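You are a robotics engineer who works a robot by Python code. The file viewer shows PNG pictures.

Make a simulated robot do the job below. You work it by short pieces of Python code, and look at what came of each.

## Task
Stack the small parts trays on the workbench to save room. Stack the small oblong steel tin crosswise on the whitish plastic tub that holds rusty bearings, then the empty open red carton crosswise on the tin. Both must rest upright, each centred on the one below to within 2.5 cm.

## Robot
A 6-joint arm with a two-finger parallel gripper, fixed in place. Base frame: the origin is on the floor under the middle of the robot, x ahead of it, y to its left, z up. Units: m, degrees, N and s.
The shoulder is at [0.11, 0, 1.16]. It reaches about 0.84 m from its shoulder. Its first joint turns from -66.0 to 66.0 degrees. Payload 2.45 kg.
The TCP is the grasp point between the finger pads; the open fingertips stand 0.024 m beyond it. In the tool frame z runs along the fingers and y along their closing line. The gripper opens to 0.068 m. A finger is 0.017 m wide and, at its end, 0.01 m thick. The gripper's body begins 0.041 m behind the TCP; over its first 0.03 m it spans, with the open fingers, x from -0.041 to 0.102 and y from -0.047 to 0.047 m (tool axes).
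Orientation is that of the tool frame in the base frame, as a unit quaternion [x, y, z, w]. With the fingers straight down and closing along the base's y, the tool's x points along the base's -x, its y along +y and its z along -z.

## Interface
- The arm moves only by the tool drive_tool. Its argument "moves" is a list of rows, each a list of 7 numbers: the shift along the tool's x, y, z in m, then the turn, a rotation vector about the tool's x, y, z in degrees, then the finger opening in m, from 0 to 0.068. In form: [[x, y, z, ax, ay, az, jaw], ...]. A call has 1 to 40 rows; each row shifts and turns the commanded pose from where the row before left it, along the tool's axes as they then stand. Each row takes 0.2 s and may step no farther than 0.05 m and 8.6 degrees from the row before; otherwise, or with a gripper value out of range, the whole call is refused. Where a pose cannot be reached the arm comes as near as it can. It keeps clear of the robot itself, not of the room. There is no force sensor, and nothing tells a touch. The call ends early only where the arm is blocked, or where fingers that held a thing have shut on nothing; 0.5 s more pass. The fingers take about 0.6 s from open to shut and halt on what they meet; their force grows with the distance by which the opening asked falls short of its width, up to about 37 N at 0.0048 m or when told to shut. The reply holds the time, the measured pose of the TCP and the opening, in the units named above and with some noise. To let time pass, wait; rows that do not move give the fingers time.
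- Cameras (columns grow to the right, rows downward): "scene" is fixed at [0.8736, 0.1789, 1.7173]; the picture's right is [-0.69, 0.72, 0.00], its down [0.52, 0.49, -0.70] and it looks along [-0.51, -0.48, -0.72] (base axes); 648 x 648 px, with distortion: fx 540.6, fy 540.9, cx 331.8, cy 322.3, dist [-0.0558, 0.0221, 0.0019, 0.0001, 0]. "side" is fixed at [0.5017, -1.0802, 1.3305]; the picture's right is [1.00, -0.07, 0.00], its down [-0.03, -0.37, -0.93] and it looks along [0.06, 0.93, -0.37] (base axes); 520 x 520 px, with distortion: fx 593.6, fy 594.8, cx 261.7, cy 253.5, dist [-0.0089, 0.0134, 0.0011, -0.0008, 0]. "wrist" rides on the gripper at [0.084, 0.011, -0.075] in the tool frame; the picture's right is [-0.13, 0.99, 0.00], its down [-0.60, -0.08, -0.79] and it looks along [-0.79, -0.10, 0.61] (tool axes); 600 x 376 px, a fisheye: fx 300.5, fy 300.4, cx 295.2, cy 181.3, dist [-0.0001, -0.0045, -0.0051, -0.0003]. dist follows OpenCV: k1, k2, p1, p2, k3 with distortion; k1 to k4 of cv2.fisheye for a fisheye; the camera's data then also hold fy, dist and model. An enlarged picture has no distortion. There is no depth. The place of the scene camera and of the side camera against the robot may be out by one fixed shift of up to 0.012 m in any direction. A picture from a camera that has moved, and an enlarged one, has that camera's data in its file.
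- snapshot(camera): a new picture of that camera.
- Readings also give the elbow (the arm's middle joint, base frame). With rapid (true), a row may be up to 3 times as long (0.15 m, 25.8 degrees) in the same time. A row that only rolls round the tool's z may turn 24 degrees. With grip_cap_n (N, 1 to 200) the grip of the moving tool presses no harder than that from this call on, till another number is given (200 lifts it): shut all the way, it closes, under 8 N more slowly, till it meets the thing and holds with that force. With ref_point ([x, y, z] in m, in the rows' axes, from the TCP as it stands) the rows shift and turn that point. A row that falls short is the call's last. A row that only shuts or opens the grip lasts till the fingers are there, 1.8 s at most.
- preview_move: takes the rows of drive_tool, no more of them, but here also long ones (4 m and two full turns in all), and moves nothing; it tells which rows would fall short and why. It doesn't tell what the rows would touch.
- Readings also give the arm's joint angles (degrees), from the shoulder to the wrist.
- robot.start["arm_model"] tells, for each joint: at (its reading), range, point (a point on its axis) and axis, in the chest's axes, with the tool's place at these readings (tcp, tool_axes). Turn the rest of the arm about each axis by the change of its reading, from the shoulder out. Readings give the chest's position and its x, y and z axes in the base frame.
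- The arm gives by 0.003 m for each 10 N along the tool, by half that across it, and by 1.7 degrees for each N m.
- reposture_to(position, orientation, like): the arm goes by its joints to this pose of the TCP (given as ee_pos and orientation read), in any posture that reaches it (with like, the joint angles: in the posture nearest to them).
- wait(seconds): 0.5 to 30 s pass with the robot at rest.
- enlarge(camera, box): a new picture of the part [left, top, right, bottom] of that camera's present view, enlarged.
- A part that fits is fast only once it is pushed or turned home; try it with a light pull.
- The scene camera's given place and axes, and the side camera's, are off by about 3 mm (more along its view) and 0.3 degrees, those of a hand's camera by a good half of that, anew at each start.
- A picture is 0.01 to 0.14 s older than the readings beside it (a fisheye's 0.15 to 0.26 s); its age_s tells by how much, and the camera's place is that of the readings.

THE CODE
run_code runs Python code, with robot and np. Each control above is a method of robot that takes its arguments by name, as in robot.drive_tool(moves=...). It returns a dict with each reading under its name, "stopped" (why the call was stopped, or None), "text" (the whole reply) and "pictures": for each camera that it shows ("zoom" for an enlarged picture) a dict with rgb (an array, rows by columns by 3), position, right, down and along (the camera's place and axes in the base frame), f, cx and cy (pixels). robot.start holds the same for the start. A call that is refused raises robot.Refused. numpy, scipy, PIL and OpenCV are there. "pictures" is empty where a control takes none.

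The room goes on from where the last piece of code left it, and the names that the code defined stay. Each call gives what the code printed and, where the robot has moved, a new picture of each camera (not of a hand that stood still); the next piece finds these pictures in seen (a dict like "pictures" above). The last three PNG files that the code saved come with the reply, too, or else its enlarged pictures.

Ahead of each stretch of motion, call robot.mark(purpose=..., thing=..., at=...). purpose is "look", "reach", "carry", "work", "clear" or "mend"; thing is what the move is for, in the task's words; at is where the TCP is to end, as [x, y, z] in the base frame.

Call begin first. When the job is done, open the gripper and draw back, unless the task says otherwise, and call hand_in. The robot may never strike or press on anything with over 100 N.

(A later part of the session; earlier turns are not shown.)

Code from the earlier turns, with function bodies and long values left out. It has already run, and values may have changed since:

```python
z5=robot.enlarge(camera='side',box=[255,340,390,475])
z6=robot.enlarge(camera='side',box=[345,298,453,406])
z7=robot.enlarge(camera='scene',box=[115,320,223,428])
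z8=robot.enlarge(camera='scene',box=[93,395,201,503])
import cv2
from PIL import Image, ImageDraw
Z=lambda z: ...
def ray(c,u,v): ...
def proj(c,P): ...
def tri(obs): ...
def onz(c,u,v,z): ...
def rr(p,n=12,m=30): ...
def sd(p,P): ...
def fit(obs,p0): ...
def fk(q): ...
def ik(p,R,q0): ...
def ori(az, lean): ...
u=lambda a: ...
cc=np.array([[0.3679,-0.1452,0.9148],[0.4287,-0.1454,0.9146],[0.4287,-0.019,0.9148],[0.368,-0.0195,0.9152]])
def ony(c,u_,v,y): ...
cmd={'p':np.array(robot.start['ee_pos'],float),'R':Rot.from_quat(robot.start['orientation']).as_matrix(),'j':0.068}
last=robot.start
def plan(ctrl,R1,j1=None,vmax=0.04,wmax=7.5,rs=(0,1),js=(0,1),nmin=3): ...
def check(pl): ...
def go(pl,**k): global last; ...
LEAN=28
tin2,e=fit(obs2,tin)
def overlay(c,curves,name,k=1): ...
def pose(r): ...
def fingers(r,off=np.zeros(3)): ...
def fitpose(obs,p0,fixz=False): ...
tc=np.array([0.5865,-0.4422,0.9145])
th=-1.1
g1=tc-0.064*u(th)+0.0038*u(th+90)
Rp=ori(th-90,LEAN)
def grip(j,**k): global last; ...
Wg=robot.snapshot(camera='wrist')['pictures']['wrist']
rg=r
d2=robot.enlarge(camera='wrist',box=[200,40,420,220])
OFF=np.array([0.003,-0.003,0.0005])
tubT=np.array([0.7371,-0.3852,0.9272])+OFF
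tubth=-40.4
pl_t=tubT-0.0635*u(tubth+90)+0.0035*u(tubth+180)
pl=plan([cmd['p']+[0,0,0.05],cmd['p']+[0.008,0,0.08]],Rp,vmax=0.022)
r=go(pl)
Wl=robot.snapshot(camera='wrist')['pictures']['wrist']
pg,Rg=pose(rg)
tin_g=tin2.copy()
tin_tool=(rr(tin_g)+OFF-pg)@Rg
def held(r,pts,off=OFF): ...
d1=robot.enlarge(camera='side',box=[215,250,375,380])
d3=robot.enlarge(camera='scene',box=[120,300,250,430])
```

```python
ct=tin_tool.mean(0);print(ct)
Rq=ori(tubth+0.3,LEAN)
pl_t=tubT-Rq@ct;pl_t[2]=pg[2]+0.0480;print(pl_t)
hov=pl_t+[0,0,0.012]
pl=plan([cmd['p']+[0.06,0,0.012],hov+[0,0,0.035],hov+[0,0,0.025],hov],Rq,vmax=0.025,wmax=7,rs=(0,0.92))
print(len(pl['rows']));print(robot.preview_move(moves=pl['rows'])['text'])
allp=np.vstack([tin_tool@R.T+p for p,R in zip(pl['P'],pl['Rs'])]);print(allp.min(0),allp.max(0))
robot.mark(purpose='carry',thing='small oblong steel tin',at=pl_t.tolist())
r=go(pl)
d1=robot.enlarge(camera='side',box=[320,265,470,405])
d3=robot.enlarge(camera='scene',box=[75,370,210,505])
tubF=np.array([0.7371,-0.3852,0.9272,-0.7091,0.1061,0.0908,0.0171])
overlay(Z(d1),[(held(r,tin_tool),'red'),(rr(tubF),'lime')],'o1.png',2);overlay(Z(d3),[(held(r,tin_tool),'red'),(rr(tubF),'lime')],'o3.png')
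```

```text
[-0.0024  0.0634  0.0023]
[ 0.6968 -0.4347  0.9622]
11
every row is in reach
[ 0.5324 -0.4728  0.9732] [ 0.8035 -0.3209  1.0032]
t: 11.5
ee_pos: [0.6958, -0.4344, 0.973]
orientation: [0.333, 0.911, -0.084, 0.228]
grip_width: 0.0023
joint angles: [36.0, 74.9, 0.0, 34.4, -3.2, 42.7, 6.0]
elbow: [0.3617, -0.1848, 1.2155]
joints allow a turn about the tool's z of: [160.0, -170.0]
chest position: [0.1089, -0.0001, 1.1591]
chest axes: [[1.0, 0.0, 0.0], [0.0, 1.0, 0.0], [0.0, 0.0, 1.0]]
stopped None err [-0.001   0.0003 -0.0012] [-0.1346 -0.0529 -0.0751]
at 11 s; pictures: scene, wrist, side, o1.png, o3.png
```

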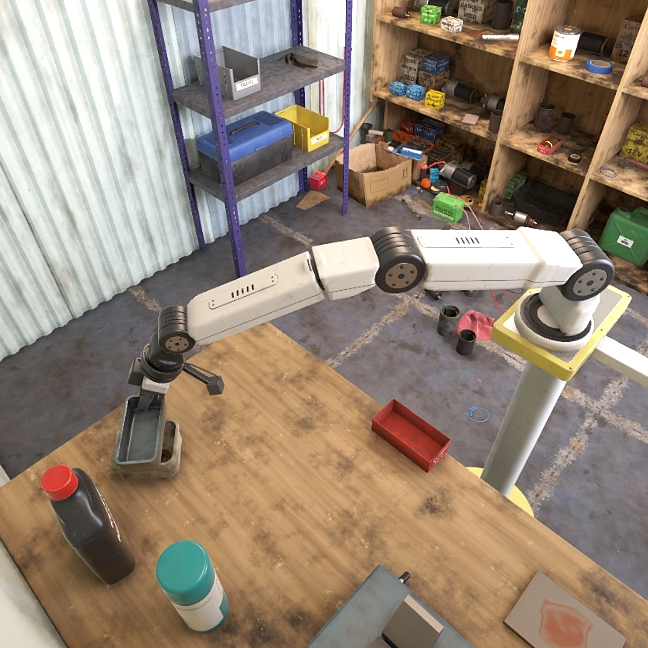

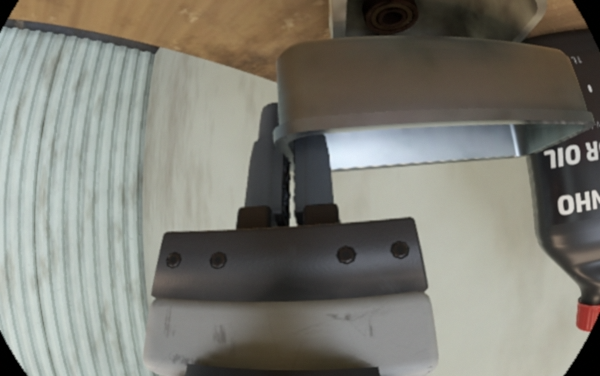

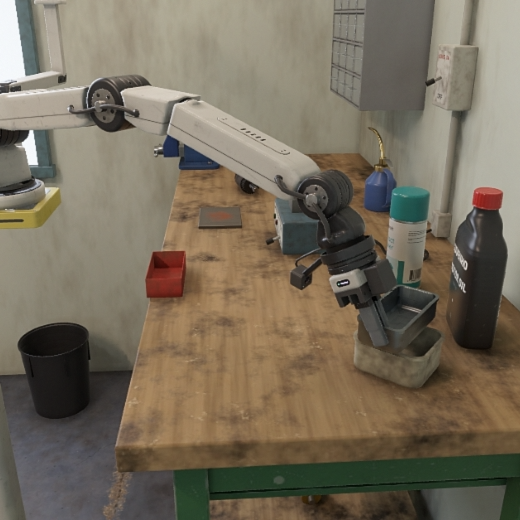

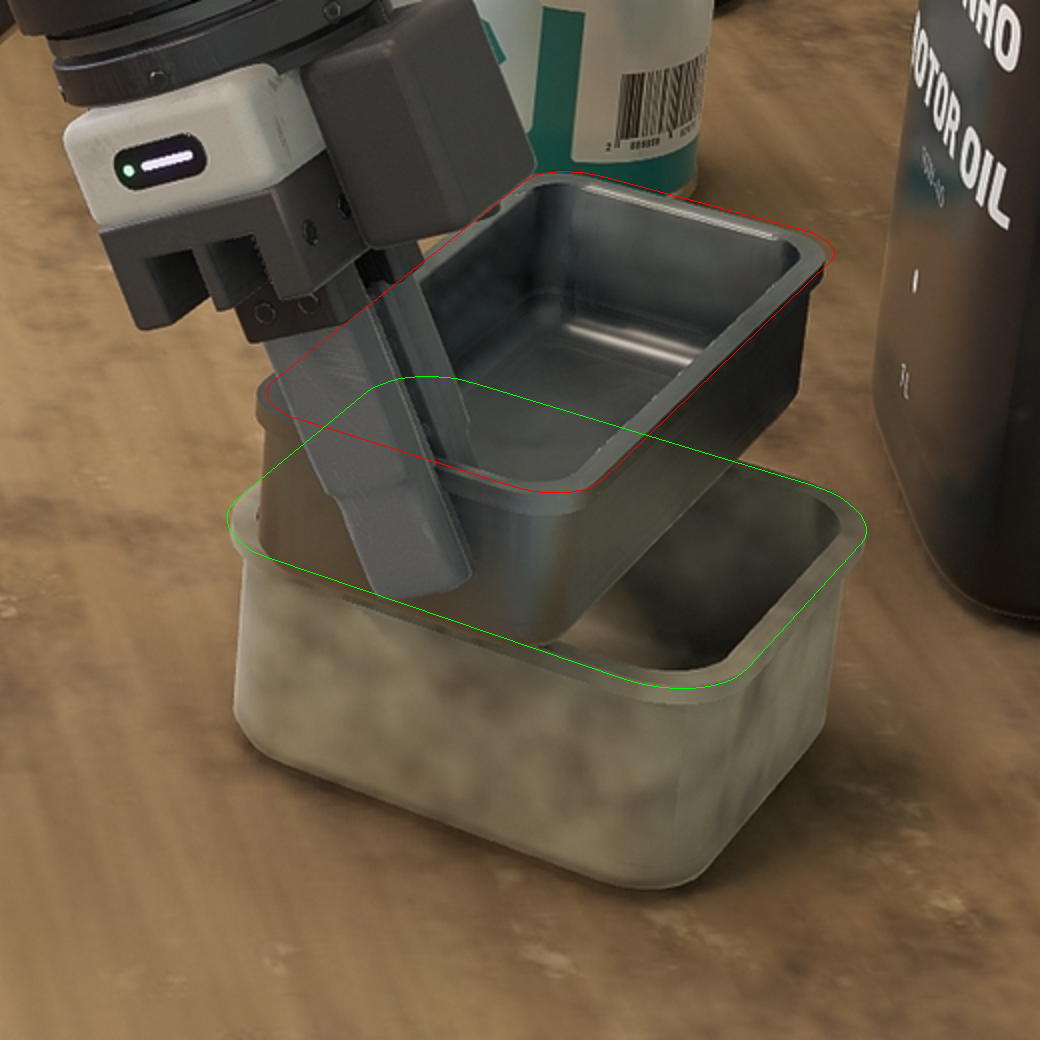

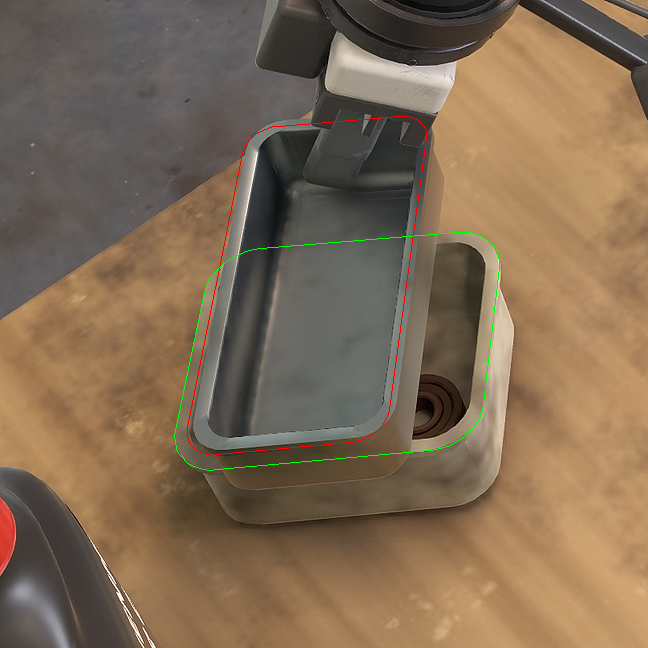

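```python
h=lambda pts:[((a+0.5)/2-0.5,(b+0.5)/2-0.5) for a,b in pts]
obs3=[(Z(d1),h([(560,172),(690,203),(800,230),(825,255),(812,277),(700,380),(590,485),(550,494),(480,479),(257,395),(520,183)])),
(Z(d3),[(285,120),(258,130),(247,148),(220,285),(193,422),(200,443),(225,450),(300,443),(365,437),(390,422),(397,400),(413,275),(430,145)])]
p0=tin2.copy();p0[:4]=[0.735,-0.385,0.972,np.radians(49.6)]
t3,e=fitpose(obs3,p0);print(t3,np.degrees(t3[3]),e,t3[:3]-tubF[:3])
# table height near the tub and the tin, from their bottom edges (body = rim less the lip)
for nm,p,ob in[('tub',tubF,[(Z(z8),[(220,507),(340,497),(460,485)]),(Z(z6),[(75,347),(190,390),(300,430)])]),('tin',np.array([0.6125,-0.5031,0.9125,-0.0035,0.1333,0.0656,0.0113]),[(Z(z7),[(260,506),(400,410),(535,314)]),(Z(z5),[(90,390),(270,383),(450,374)])])]:
    for z in(0.877,0.879,0.881): print(nm,z,np.array([sd(p,onz(c,a,b,z)) for c,pts in ob for a,b in pts]))
```

```text
[ 0.7342 -0.3853  0.9716  0.8674  0.1332  0.0652  0.0112] 49.69930463496912 0.0006583577782061688 [-0.0029 -0.0001  0.0444]
tub 0.877 [-0.0064 -0.0061 -0.0064 -0.0086 -0.0084 -0.0086]
tub 0.879 [-0.0052 -0.0049 -0.0053 -0.0057 -0.0055 -0.0058]
tub 0.881 [-0.0041 -0.0038 -0.0041 -0.0029 -0.0027 -0.003 ]
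tin 0.877 [-0.0049 -0.0045 -0.0052 -0.0065 -0.0061 -0.0066]
tin 0.879 [-0.0033 -0.0029 -0.0037 -0.004  -0.0036 -0.0041]
tin 0.881 [-0.0018 -0.0014 -0.0021 -0.0016 -0.0012 -0.0017]
at 11 s; pictures: none, as the robot has not moved
```

```python
tg=cmd['p']+[0.0027,0,-0.0116]
robot.mark(purpose='carry',thing='small oblong steel tin',at=tg.tolist())
pl=plan([tg+[0,0,0.007],tg],Rq,vmax=0.0045)
r=go(pl)
d1=robot.enlarge(camera='side',box=[335,275,460,400])
d2=robot.enlarge(camera='wrist',box=[270,0,590,140])
```

```text
t: 12.5
ee_pos: [0.6978, -0.4342, 0.9636]
orientation: [0.335, 0.911, -0.083, 0.228]
grip_width: 0.0023
joint angles: [36.0, 76.8, 0.0, 32.3, -3.0, 42.9, 6.1]
elbow: [0.3646, -0.1814, 1.2057]
joints allow a turn about the tool's z of: [160.0, -170.0]
chest position: [0.1089, -0.0001, 1.1591]
chest axes: [[1.0, 0.0, 0.0], [0.0, 1.0, 0.0], [0.0, 0.0, 1.0]]
stopped None err [-0.0017  0.0005  0.001 ] [ 0.0219 -0.11   -0.2579]
at 12 s; pictures: scene, wrist, side, 059_zoom.png, 060_zoom.png
```

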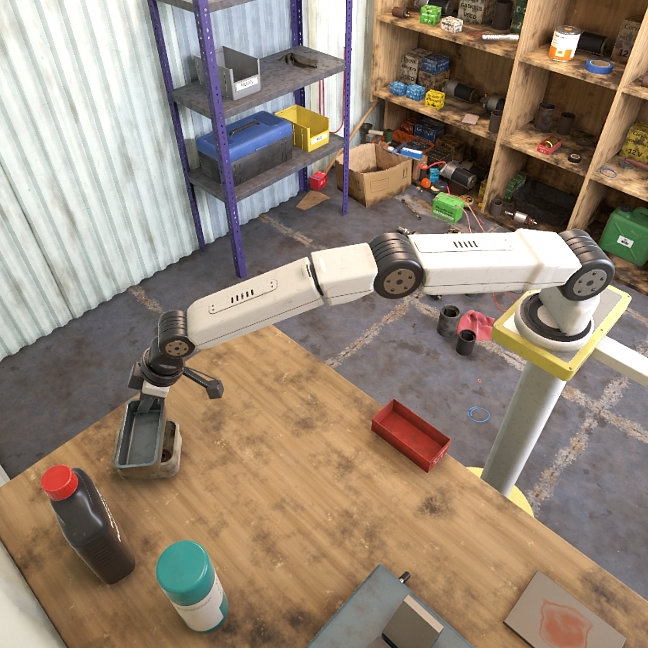

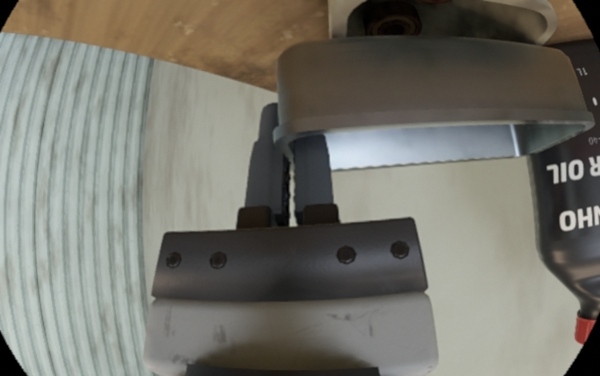

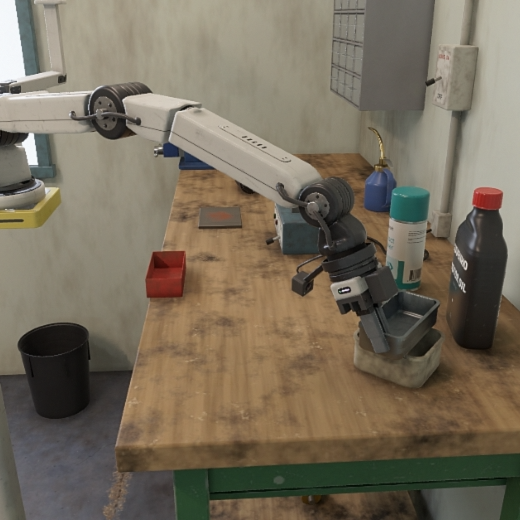

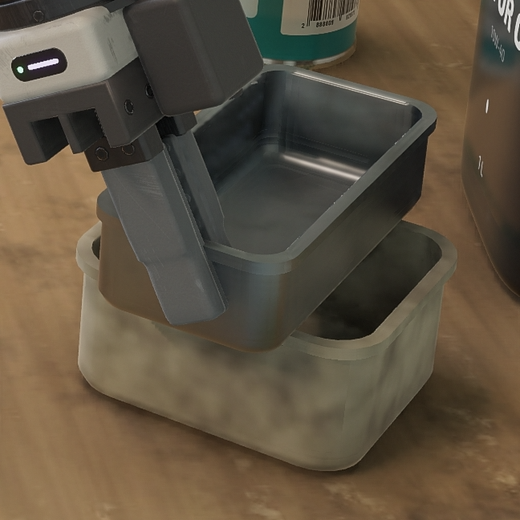

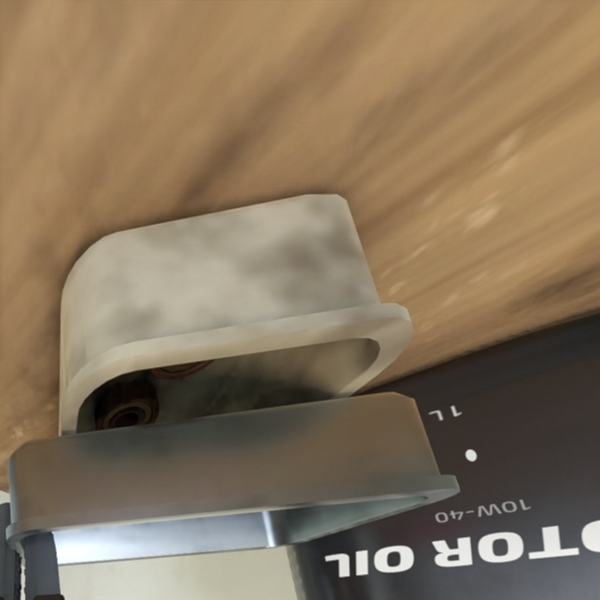

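```python
Wn=robot.snapshot(camera='wrist')['pictures']['wrist']
crop=lambda W:cv2.resize(W['rgb'][20:180,480:600],None,fx=4,fy=4,interpolation=cv2.INTER_CUBIC)
Image.fromarray(np.hstack([crop(Wg),crop(Wl),crop(Wn)])).save('o2.png')
t4=t3.copy();t4[0]+=0.002;t4[1]+=0.0002;t4[2]=0.9272+0.033
d1=robot.enlarge(camera='side',box=[335,275,460,400])
d3=robot.enlarge(camera='scene',box=[90,380,200,490])
overlay(Z(d1),[(rr(t4),'red'),(rr(tubF),'lime')],'o1.png',2);overlay(Z(d3),[(rr(t4),'red'),(rr(tubF),'lime')],'o3.png')
```

```text
at 12 s; pictures: o2.png, o1.png, o3.png
```

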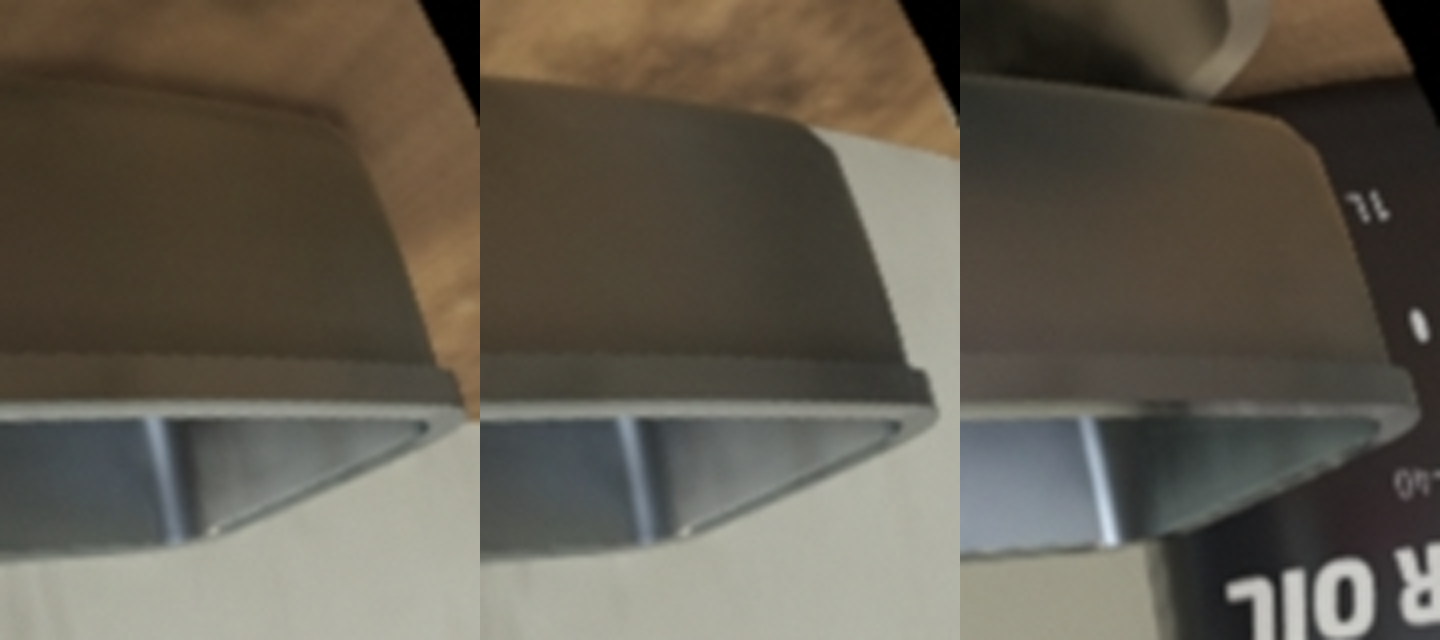

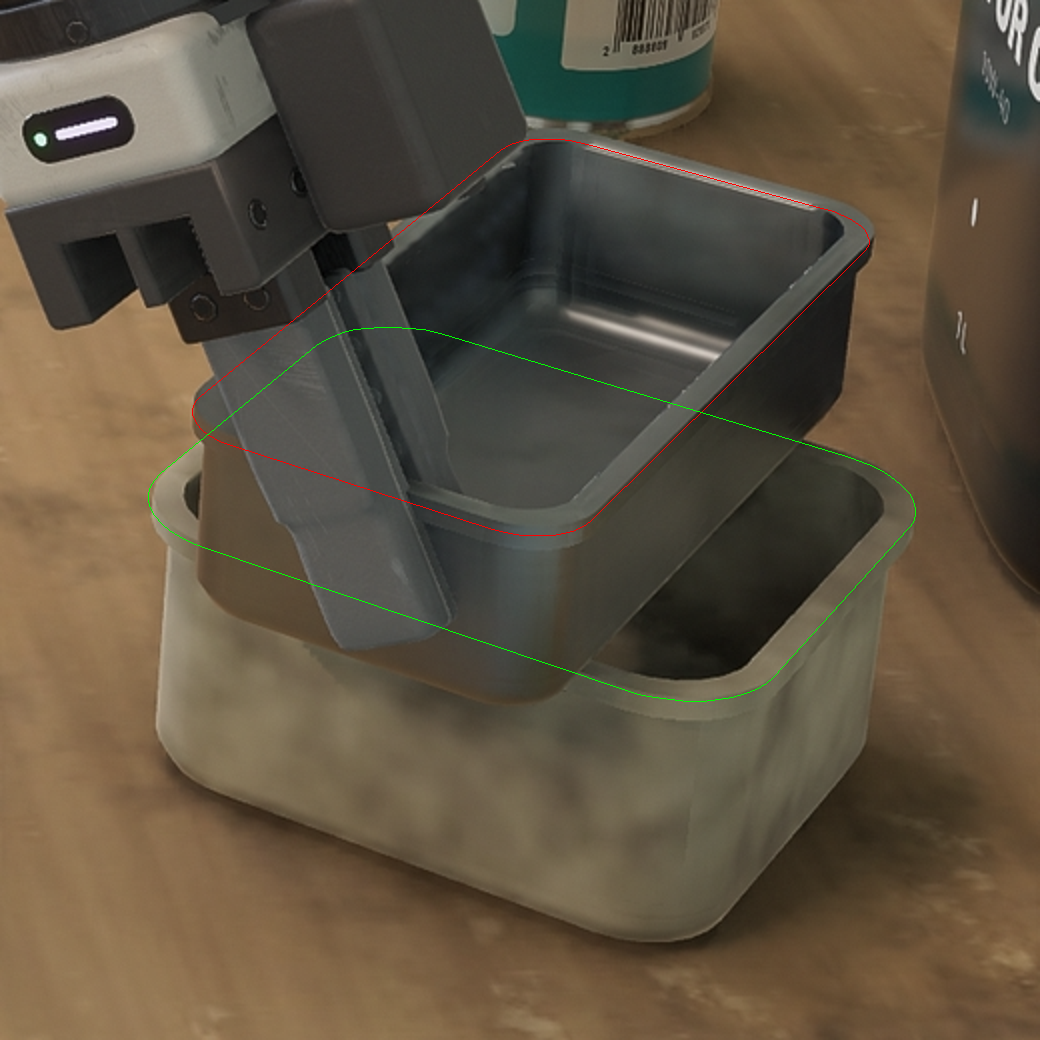

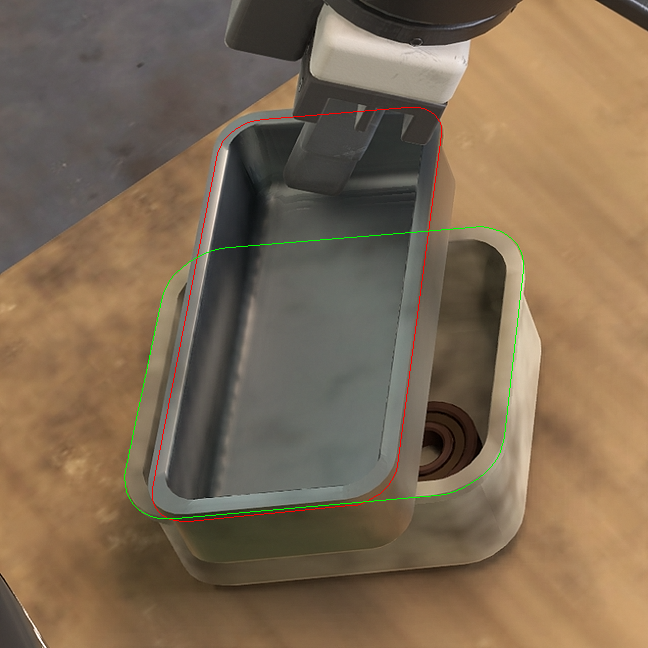

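```python
tg=cmd['p']+[0,0,-0.0022]
robot.mark(purpose='carry',thing='small oblong steel tin',at=tg.tolist())
r=go(plan([tg],Rq,nmin=1))
up=cmd['p']-0.06*Rq[:,2]
robot.mark(purpose='clear',thing='small oblong steel tin',at=up.tolist())
r=grip(0.026)
d1=robot.enlarge(camera='side',box=[335,275,460,400])
d3=robot.enlarge(camera='scene',box=[90,380,200,490])
d4=robot.enlarge(camera='scene',box=[357,380,467,490])
overlay(Z(d1),[(rr(t4),'red'),(rr(tubF),'lime')],'o1.png',1);overlay(Z(d3),[(rr(t4),'red'),(rr(tubF),'lime')],'o3.png');overlay(Z(d4),[(cc,'lime')],'o2.png')
```

```text
t: 12.8
ee_pos: [0.6978, -0.4343, 0.9634]
orientation: [0.335, 0.911, -0.083, 0.228]
grip_width: 0.0023
joint angles: [36.0, 76.9, 0.0, 32.0, -2.9, 43.1, 6.0]
elbow: [0.3657, -0.1875, 1.2027]
joints allow a turn about the tool's z of: [160.0, -170.0]
chest position: [0.1088, -0.0001, 1.1591]
chest axes: [[1.0, 0.0, 0.0001], [0.0, 1.0, 0.0], [-0.0001, 0.0, 1.0]]
stopped None err [-0.0017  0.0004  0.003 ] [ 0.0219 -0.11   -0.2579]
t: 13.4
ee_pos: [0.6986, -0.4352, 0.96]
orientation: [0.335, 0.911, -0.083, 0.227]
grip_width: 0.0262
joint angles: [36.0, 77.3, 0.0, 31.8, -2.8, 43.0, 5.9]
elbow: [0.3672, -0.1844, 1.2032]
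joints allow a turn about the tool's z of: [160.0, -170.0]
chest position: [0.1089, -0.0001, 1.1591]
chest axes: [[1.0, 0.0, 0.0], [0.0, 1.0, 0.0], [0.0, 0.0, 1.0]]
at 13 s; pictures: scene, wrist, side, o1.png, o3.png, o2.png
```

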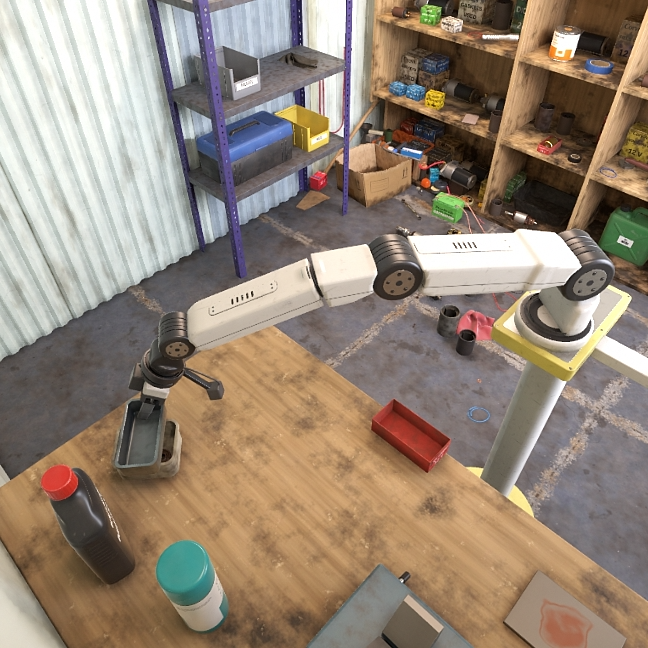

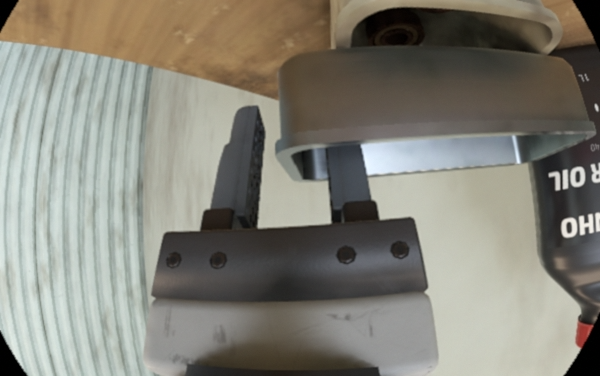

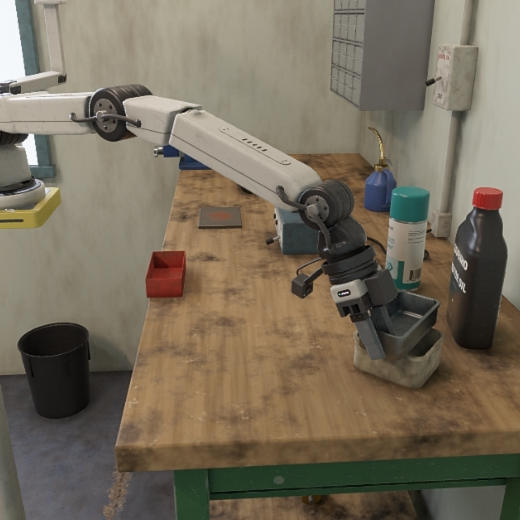

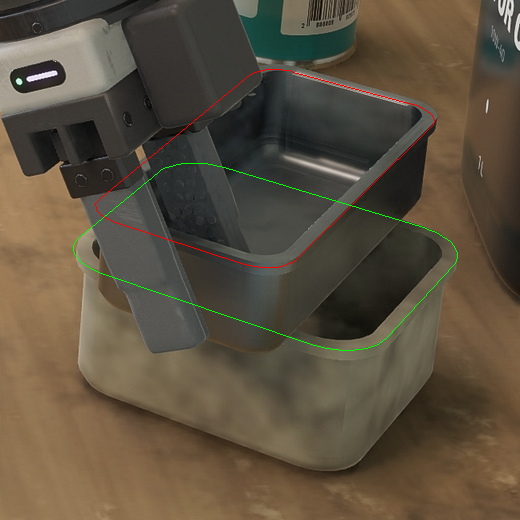

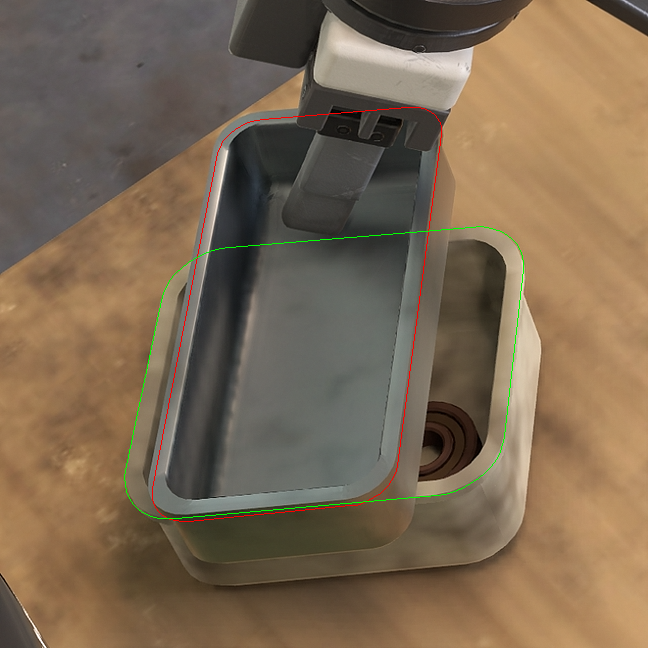

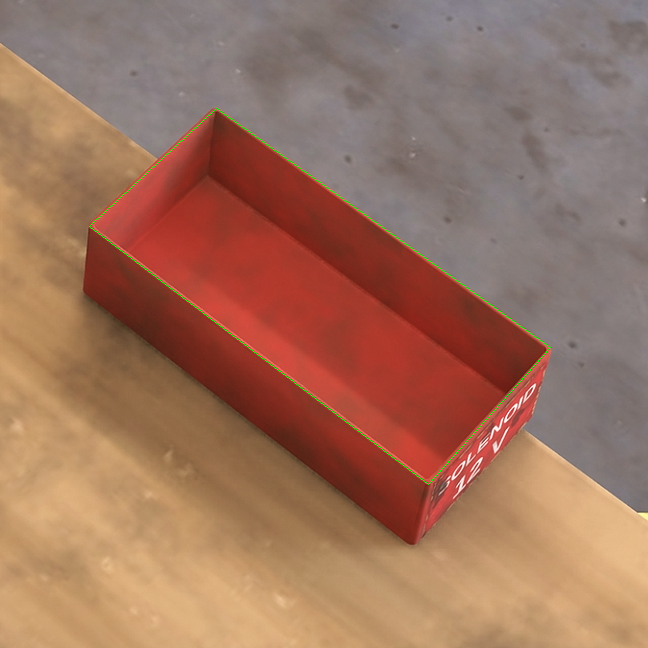

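```python
Rc=ori(-90,LEAN)
cC=cc.mean(0)+OFF
g2=np.array([cC[0],cC[1]+0.005,0.9115]);h2=g2-0.055*Rc[:,2]
save=dict(cmd)
up=cmd['p']-0.05*Rq[:,2]+[0,0,0.008]
plA=plan([up],Rq,vmax=0.025)
cmd.update(p=up)
plB=plan([up-0.06*Rq[:,2]+[-0.03,0.03,0],h2-0.11*Rc[:,2]+[0.02,-0.05,0],h2],Rc,0.068,rs=(0.05,0.92),js=(0.1,0.6))
check(plB);cmd.update(save)
```

```text
[ 0.6776 -0.4157  1.0162] [35.7 62.4  0.  50.9 -3.3 38.9  6.4] 0.0
[ 0.6663 -0.4031  1.0241] [35.3 57.7  0.  58.3 -3.8 36.1  7.4] 0.0
[ 0.6489 -0.3816  1.0322] [34.1 51.6  0.  68.2 -8.1 32.8 15.2] 0.0
[ 0.6275 -0.3536  1.0385] [ 32.3  45.3   0.   78.6 -14.5  29.7  26.3] 0.0
[ 0.6044 -0.3223  1.0426] [ 30.1  39.5   0.   88.3 -22.3  27.8  39.7] 0.0
[ 0.5812 -0.2904  1.0446] [ 27.4  34.4   0.   96.8 -30.3  27.2  53.9] 0.0
[ 0.5582 -0.2584  1.0448] [ 24.4  29.9   0.  104.4 -37.4  27.7  67.7] 0.0
[ 0.5353 -0.2263  1.0432] [ 21.   26.1   0.  111.1 -43.   29.1  80.5] 0.0
[ 0.5124 -0.1943  1.0399] [ 17.2  22.9   0.  117.1 -46.9  31.1  92.3] 0.0
[ 0.4896 -0.1626  1.0346] [ 12.9  20.4   0.  122.4 -49.1  33.3 103.2] 0.0
[ 0.4668 -0.1314  1.0268] [  8.3  18.7   0.  127.1 -50.1  35.5 113.4] 0.0
[ 0.4443 -0.1015  1.0155] [  3.3  18.2   0.  131.  -50.   37.2 123.3] 0.0
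[ 0.4243 -0.0762  1.0003] [ -1.3  19.2   0.  133.9 -49.8  37.9 132.7] 0.0
[ 0.4098 -0.0601  0.982 ] [ -4.4  21.5   0.  136.  -51.6  36.7 140.3] 0.0
[ 0.4028 -0.0548  0.9661] [ -5.5  24.1   0.  136.9 -54.8  34.9 145.5] 0.0
[ 0.4013 -0.0545  0.9601] [ -5.6  25.2   0.  137.1 -56.2  34.2 147.4] 0.0
every row is in reach
at 13 s; pictures: scene, wrist, side
```

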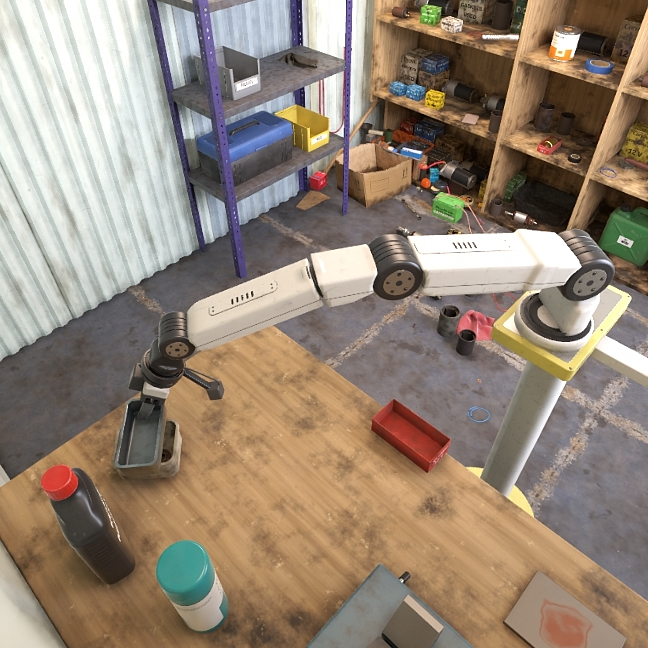

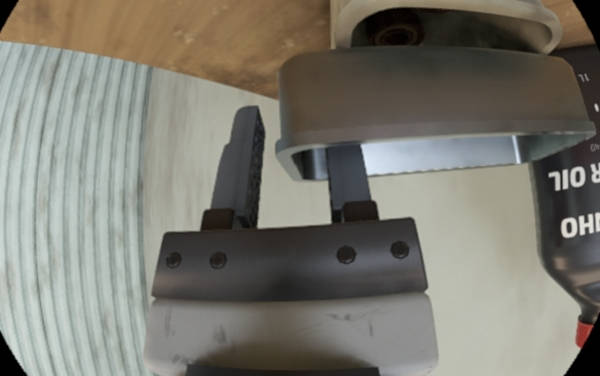

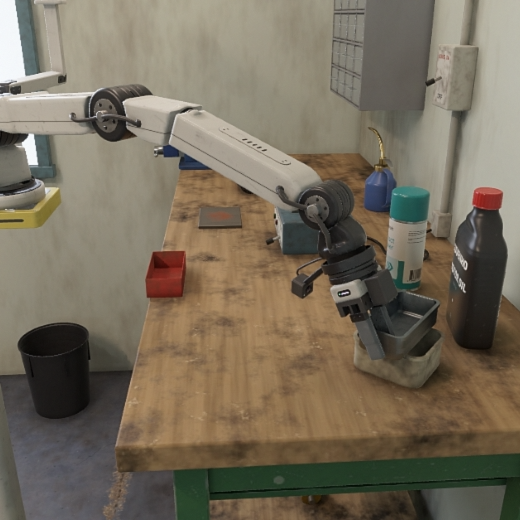

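```python
robot.mark(purpose='clear',thing='small oblong steel tin',at=up.tolist())
r=go(plA)
assert r['stopped'] is None
robot.mark(purpose='reach',thing='empty open red carton',at=g2.tolist())
r=go(plB)
e1=robot.enlarge(camera='side',box=[115,205,225,315])
e2=robot.enlarge(camera='wrist',box=[170,0,430,200])
e3=robot.enlarge(camera='scene',box=[350,360,480,490])
overlay(Z(e1),[(cc,'lime')]+fingers(r,OFF),'o1.png',2);overlay(Z(e2),[(cc+OFF,'lime')]+fingers(r),'o2.png',2);overlay(Z(e3),[(cc,'lime')]+fingers(r,OFF),'o3.png')
```

```text
t: 14.5
ee_pos: [0.6827, -0.4181, 1.0117]
orientation: [0.334, 0.911, -0.082, 0.228]
grip_width: 0.0262
joint angles: [35.7, 64.0, 0.0, 48.6, -3.3, 39.4, 6.7]
elbow: [0.3503, -0.1758, 1.2729]
joints allow a turn about the tool's z of: [160.0, -180.0]
chest position: [0.1089, -0.0001, 1.1591]
chest axes: [[1.0, 0.0, 0.0], [0.0, 1.0, 0.0], [0.0, 0.0, 1.0]]
stopped None err [ 0.0012  0.0014 -0.0008] [ 0.1004 -0.1387 -0.1275]
t: 18.0
ee_pos: [0.4014, -0.054, 0.9587]
orientation: [0.685, 0.687, -0.17, 0.173]
grip_width: 0.0661
joint angles: [-5.8, 25.4, 0.0, 137.2, -57.0, 34.1, 148.3]
elbow: [0.2715, 0.0139, 1.436]
joints allow a turn about the tool's z of: [20.0, -320.0]
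chest position: [0.1089, -0.0001, 1.1591]
chest axes: [[1.0, 0.0, 0.0], [0.0, 1.0, 0.0], [0.0, 0.0, 1.0]]
stopped None err [ 0.0001  0.0005 -0.0014] [-0.0725 -0.1967  0.216 ]
at 18 s; pictures: scene, wrist, side, o1.png, o2.png, o3.png
```

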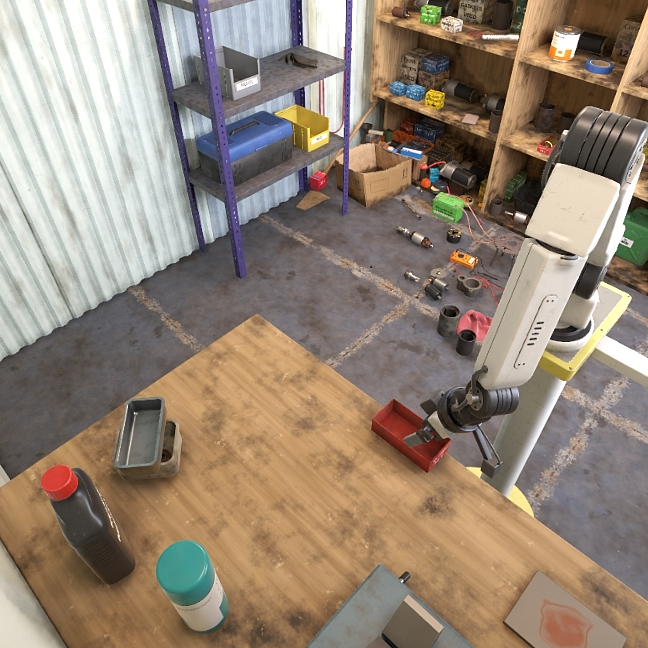

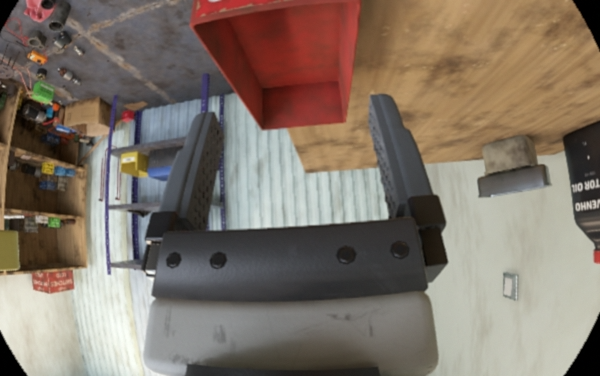

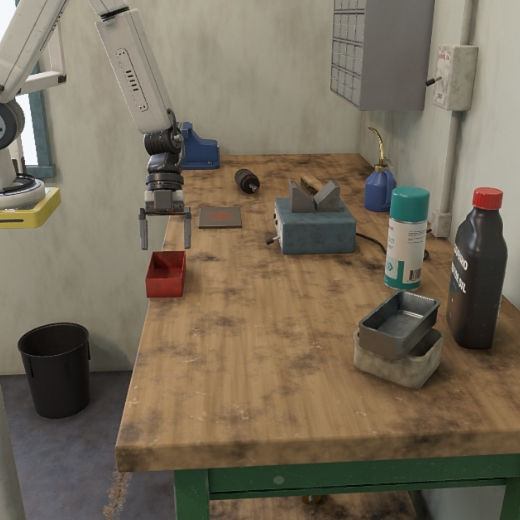

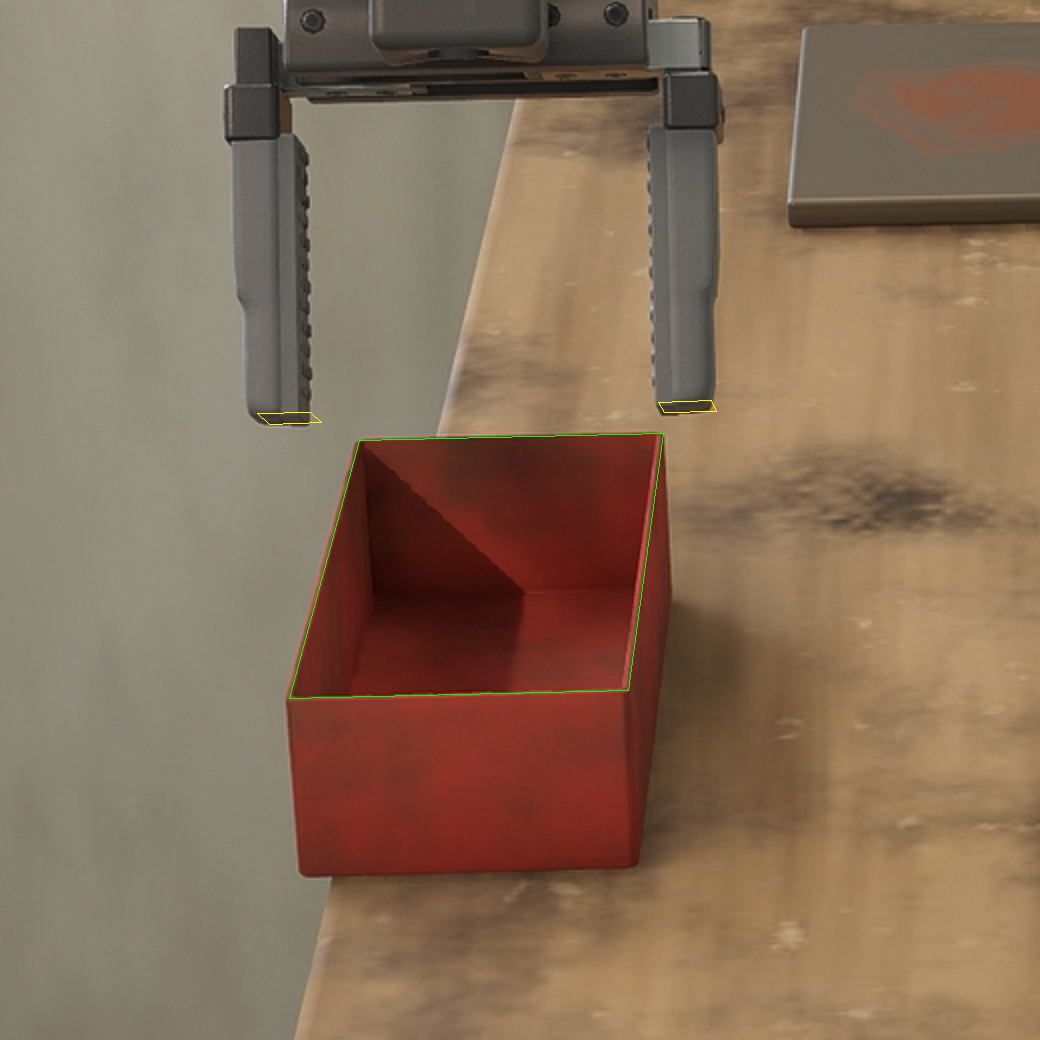

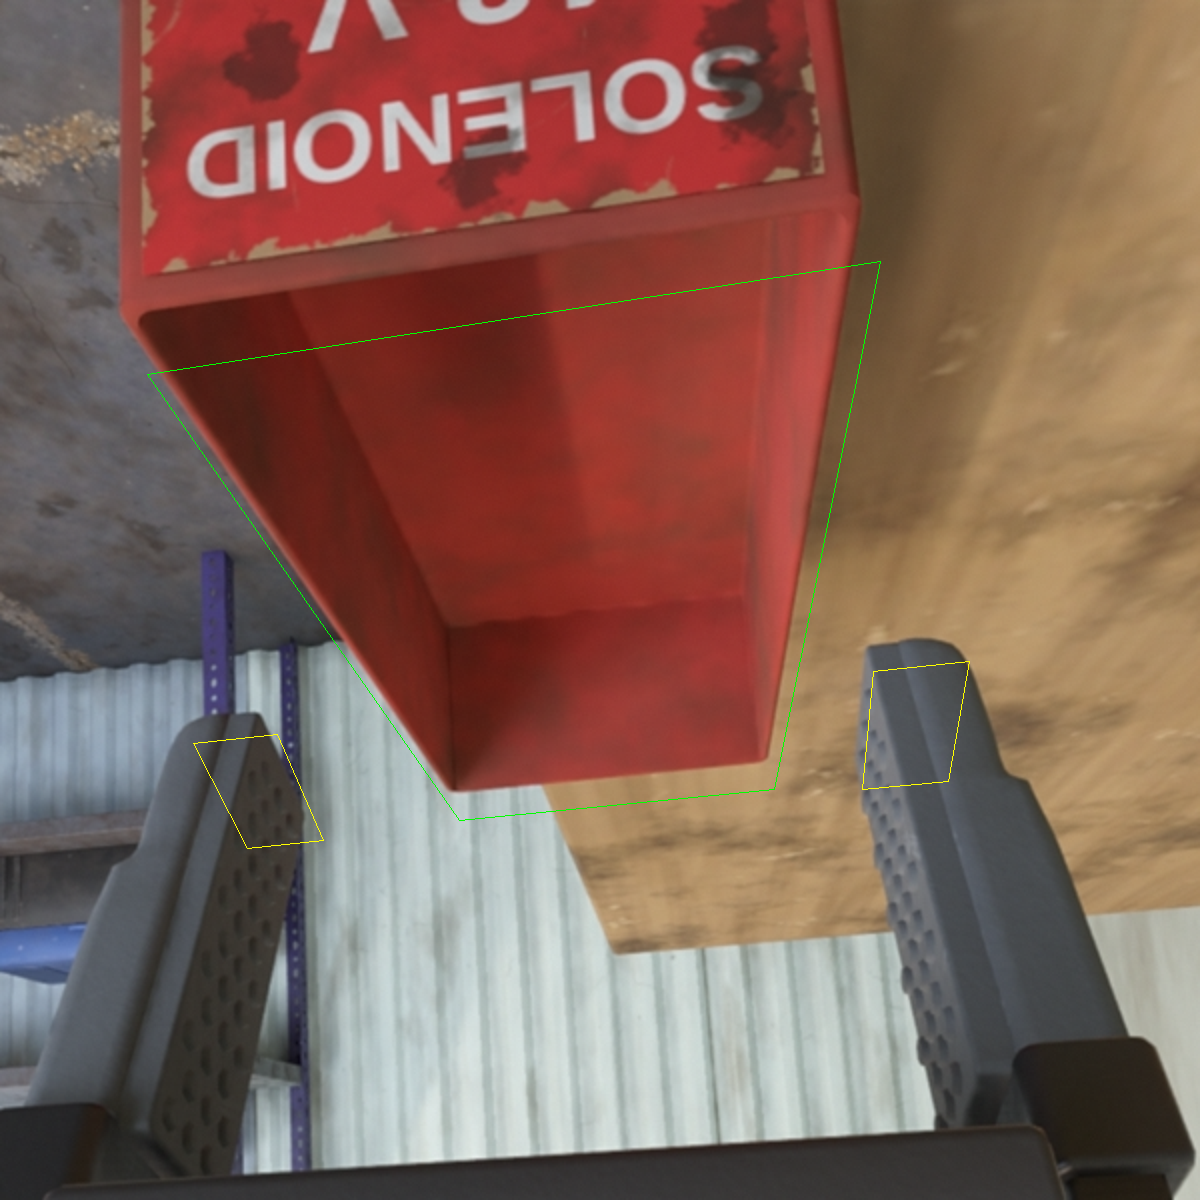

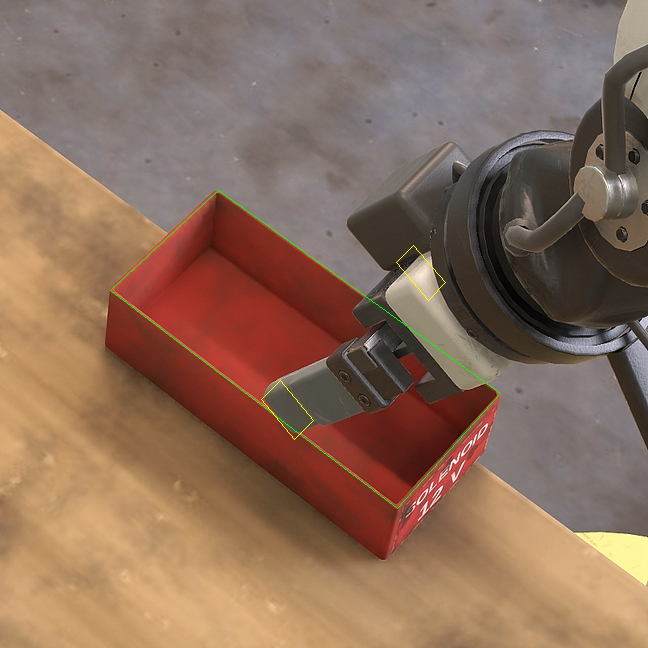

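```python
p,R=pose(r)
tipb=p+R@[0.0085,0,0.024]-OFF;tipf=p+R@[-0.0085,0,0.024]-OFF
print('finger inner x (side cam)',ony(Z(e1),*h([(311,415)])[0],tipb[1]),ony(Z(e1),*h([(654,395)])[0],tipf[1]))
print('carton outer x',onz(Z(e1),*h([(287,698)])[0],0.9148),onz(Z(e1),*h([(631,690)])[0],0.9148),onz(Z(e1),*h([(357,441)])[0],0.9148),onz(Z(e1),*h([(665,435)])[0],0.9148))
print('wrist fingers',[ (onz(Z(e2),*h([a])[0],(p+R@[0.0085,0,0.0255])[2])) for a in[(262,713),(866,647)]])
for z in(0.915,0.911): print('wrist carton',z,[onz(Z(e2),*h([a])[0],z) for a in[(121,315),(447,788),(769,758),(861,203)]])
f1=robot.enlarge(camera='side',box=[345,275,455,395])
f2=robot.enlarge(camera='scene',box=[90,380,200,490])
```

```text
finger inner x (side cam) [ 0.3634 -0.0548  0.9345] [ 0.4307 -0.0698  0.9426]
carton outer x [ 0.3674 -0.1451  0.9148] [ 0.4291 -0.1459  0.9148] [ 0.3673 -0.0189  0.9148] [ 0.429  -0.0199  0.9148]
wrist fingers [array([ 0.368 , -0.0544,  0.9322]), array([ 0.4334, -0.0545,  0.9322])]
wrist carton 0.915 [array([ 0.3717, -0.0167,  0.915 ]), array([ 0.3724, -0.1303,  0.915 ]), array([ 0.4296, -0.1316,  0.915 ]), array([ 0.4295, -0.0165,  0.915 ])]
wrist carton 0.911 [array([ 0.3694, -0.021 ,  0.911 ]), array([ 0.3701, -0.1411,  0.911 ]), array([ 0.4306, -0.1425,  0.911 ]), array([ 0.4305, -0.0208,  0.911 ])]
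at 18 s; pictures: 079_zoom.png, 080_zoom.png
```

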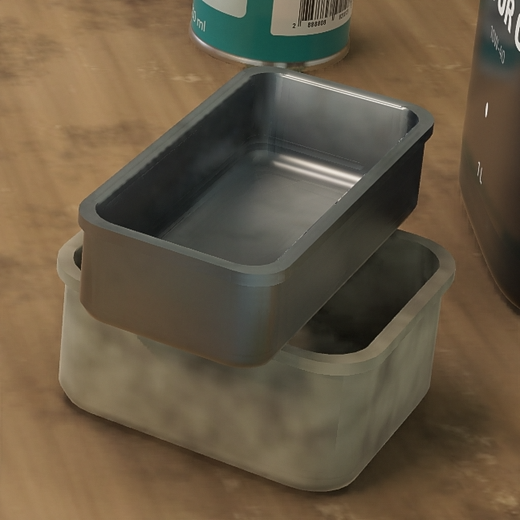

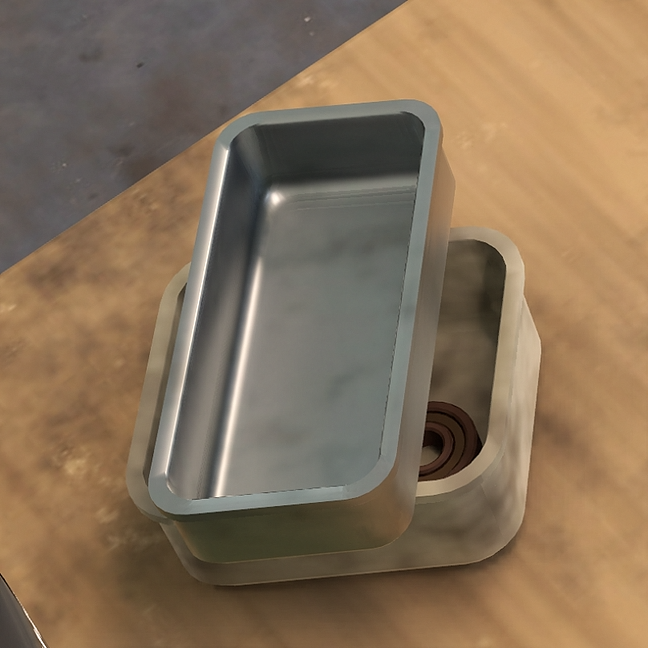

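```python
obs5=[(Z(f1),[(262,66),(335,85),(412,105),(433,120),(426,133),(355,198),(285,265),(255,274),(225,270),(155,245),(92,223),(78,210),(84,197),(165,131),(240,72)]),
(Z(f2),[(260,111),(330,105),(400,99),(428,104),(440,125),(420,290),(396,455),(383,485),(350,499),(260,508),(185,515),(158,508),(148,483),(180,315),(214,147),(228,122)])]
t5,e=fitpose(obs5,t4);print(t5,np.degrees(t5[3]),e,t5[:3]-tubF[:3])
g2=g2+[0.0006,0,0]
robot.mark(purpose='reach',thing='empty open red carton',at=g2.tolist())
r=go(plan([g2],Rc,0.068,vmax=0.012))
e1=robot.enlarge(camera='side',box=[115,205,225,315])
e2=robot.enlarge(camera='scene',box=[350,360,480,490])
```

```text
[ 0.7356 -0.3863  0.9624  0.8645  0.1332  0.0652  0.0112] 49.53048206734116 0.0005996572404292724 [-0.0015 -0.0011  0.0352]
t: 19.5
ee_pos: [0.4015, -0.0789, 0.911]
orientation: [0.685, 0.687, -0.17, 0.173]
grip_width: 0.0661
joint angles: [-0.9, 35.6, 0.0, 135.1, -72.9, 29.6, 161.2]
elbow: [0.3176, 0.0038, 1.4012]
joints allow a turn about the tool's z of: [10.0, -330.0]
chest position: [0.1089, -0.0001, 1.1591]
chest axes: [[1.0, 0.0, 0.0], [0.0, 1.0, 0.0], [0.0, 0.0, 1.0]]
stopped None err [-0.0004  0.0014 -0.0005] [-0.0725 -0.1967  0.216 ]
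at 20 s; pictures: scene, wrist, side, 082_zoom.png, 083_zoom.png
```

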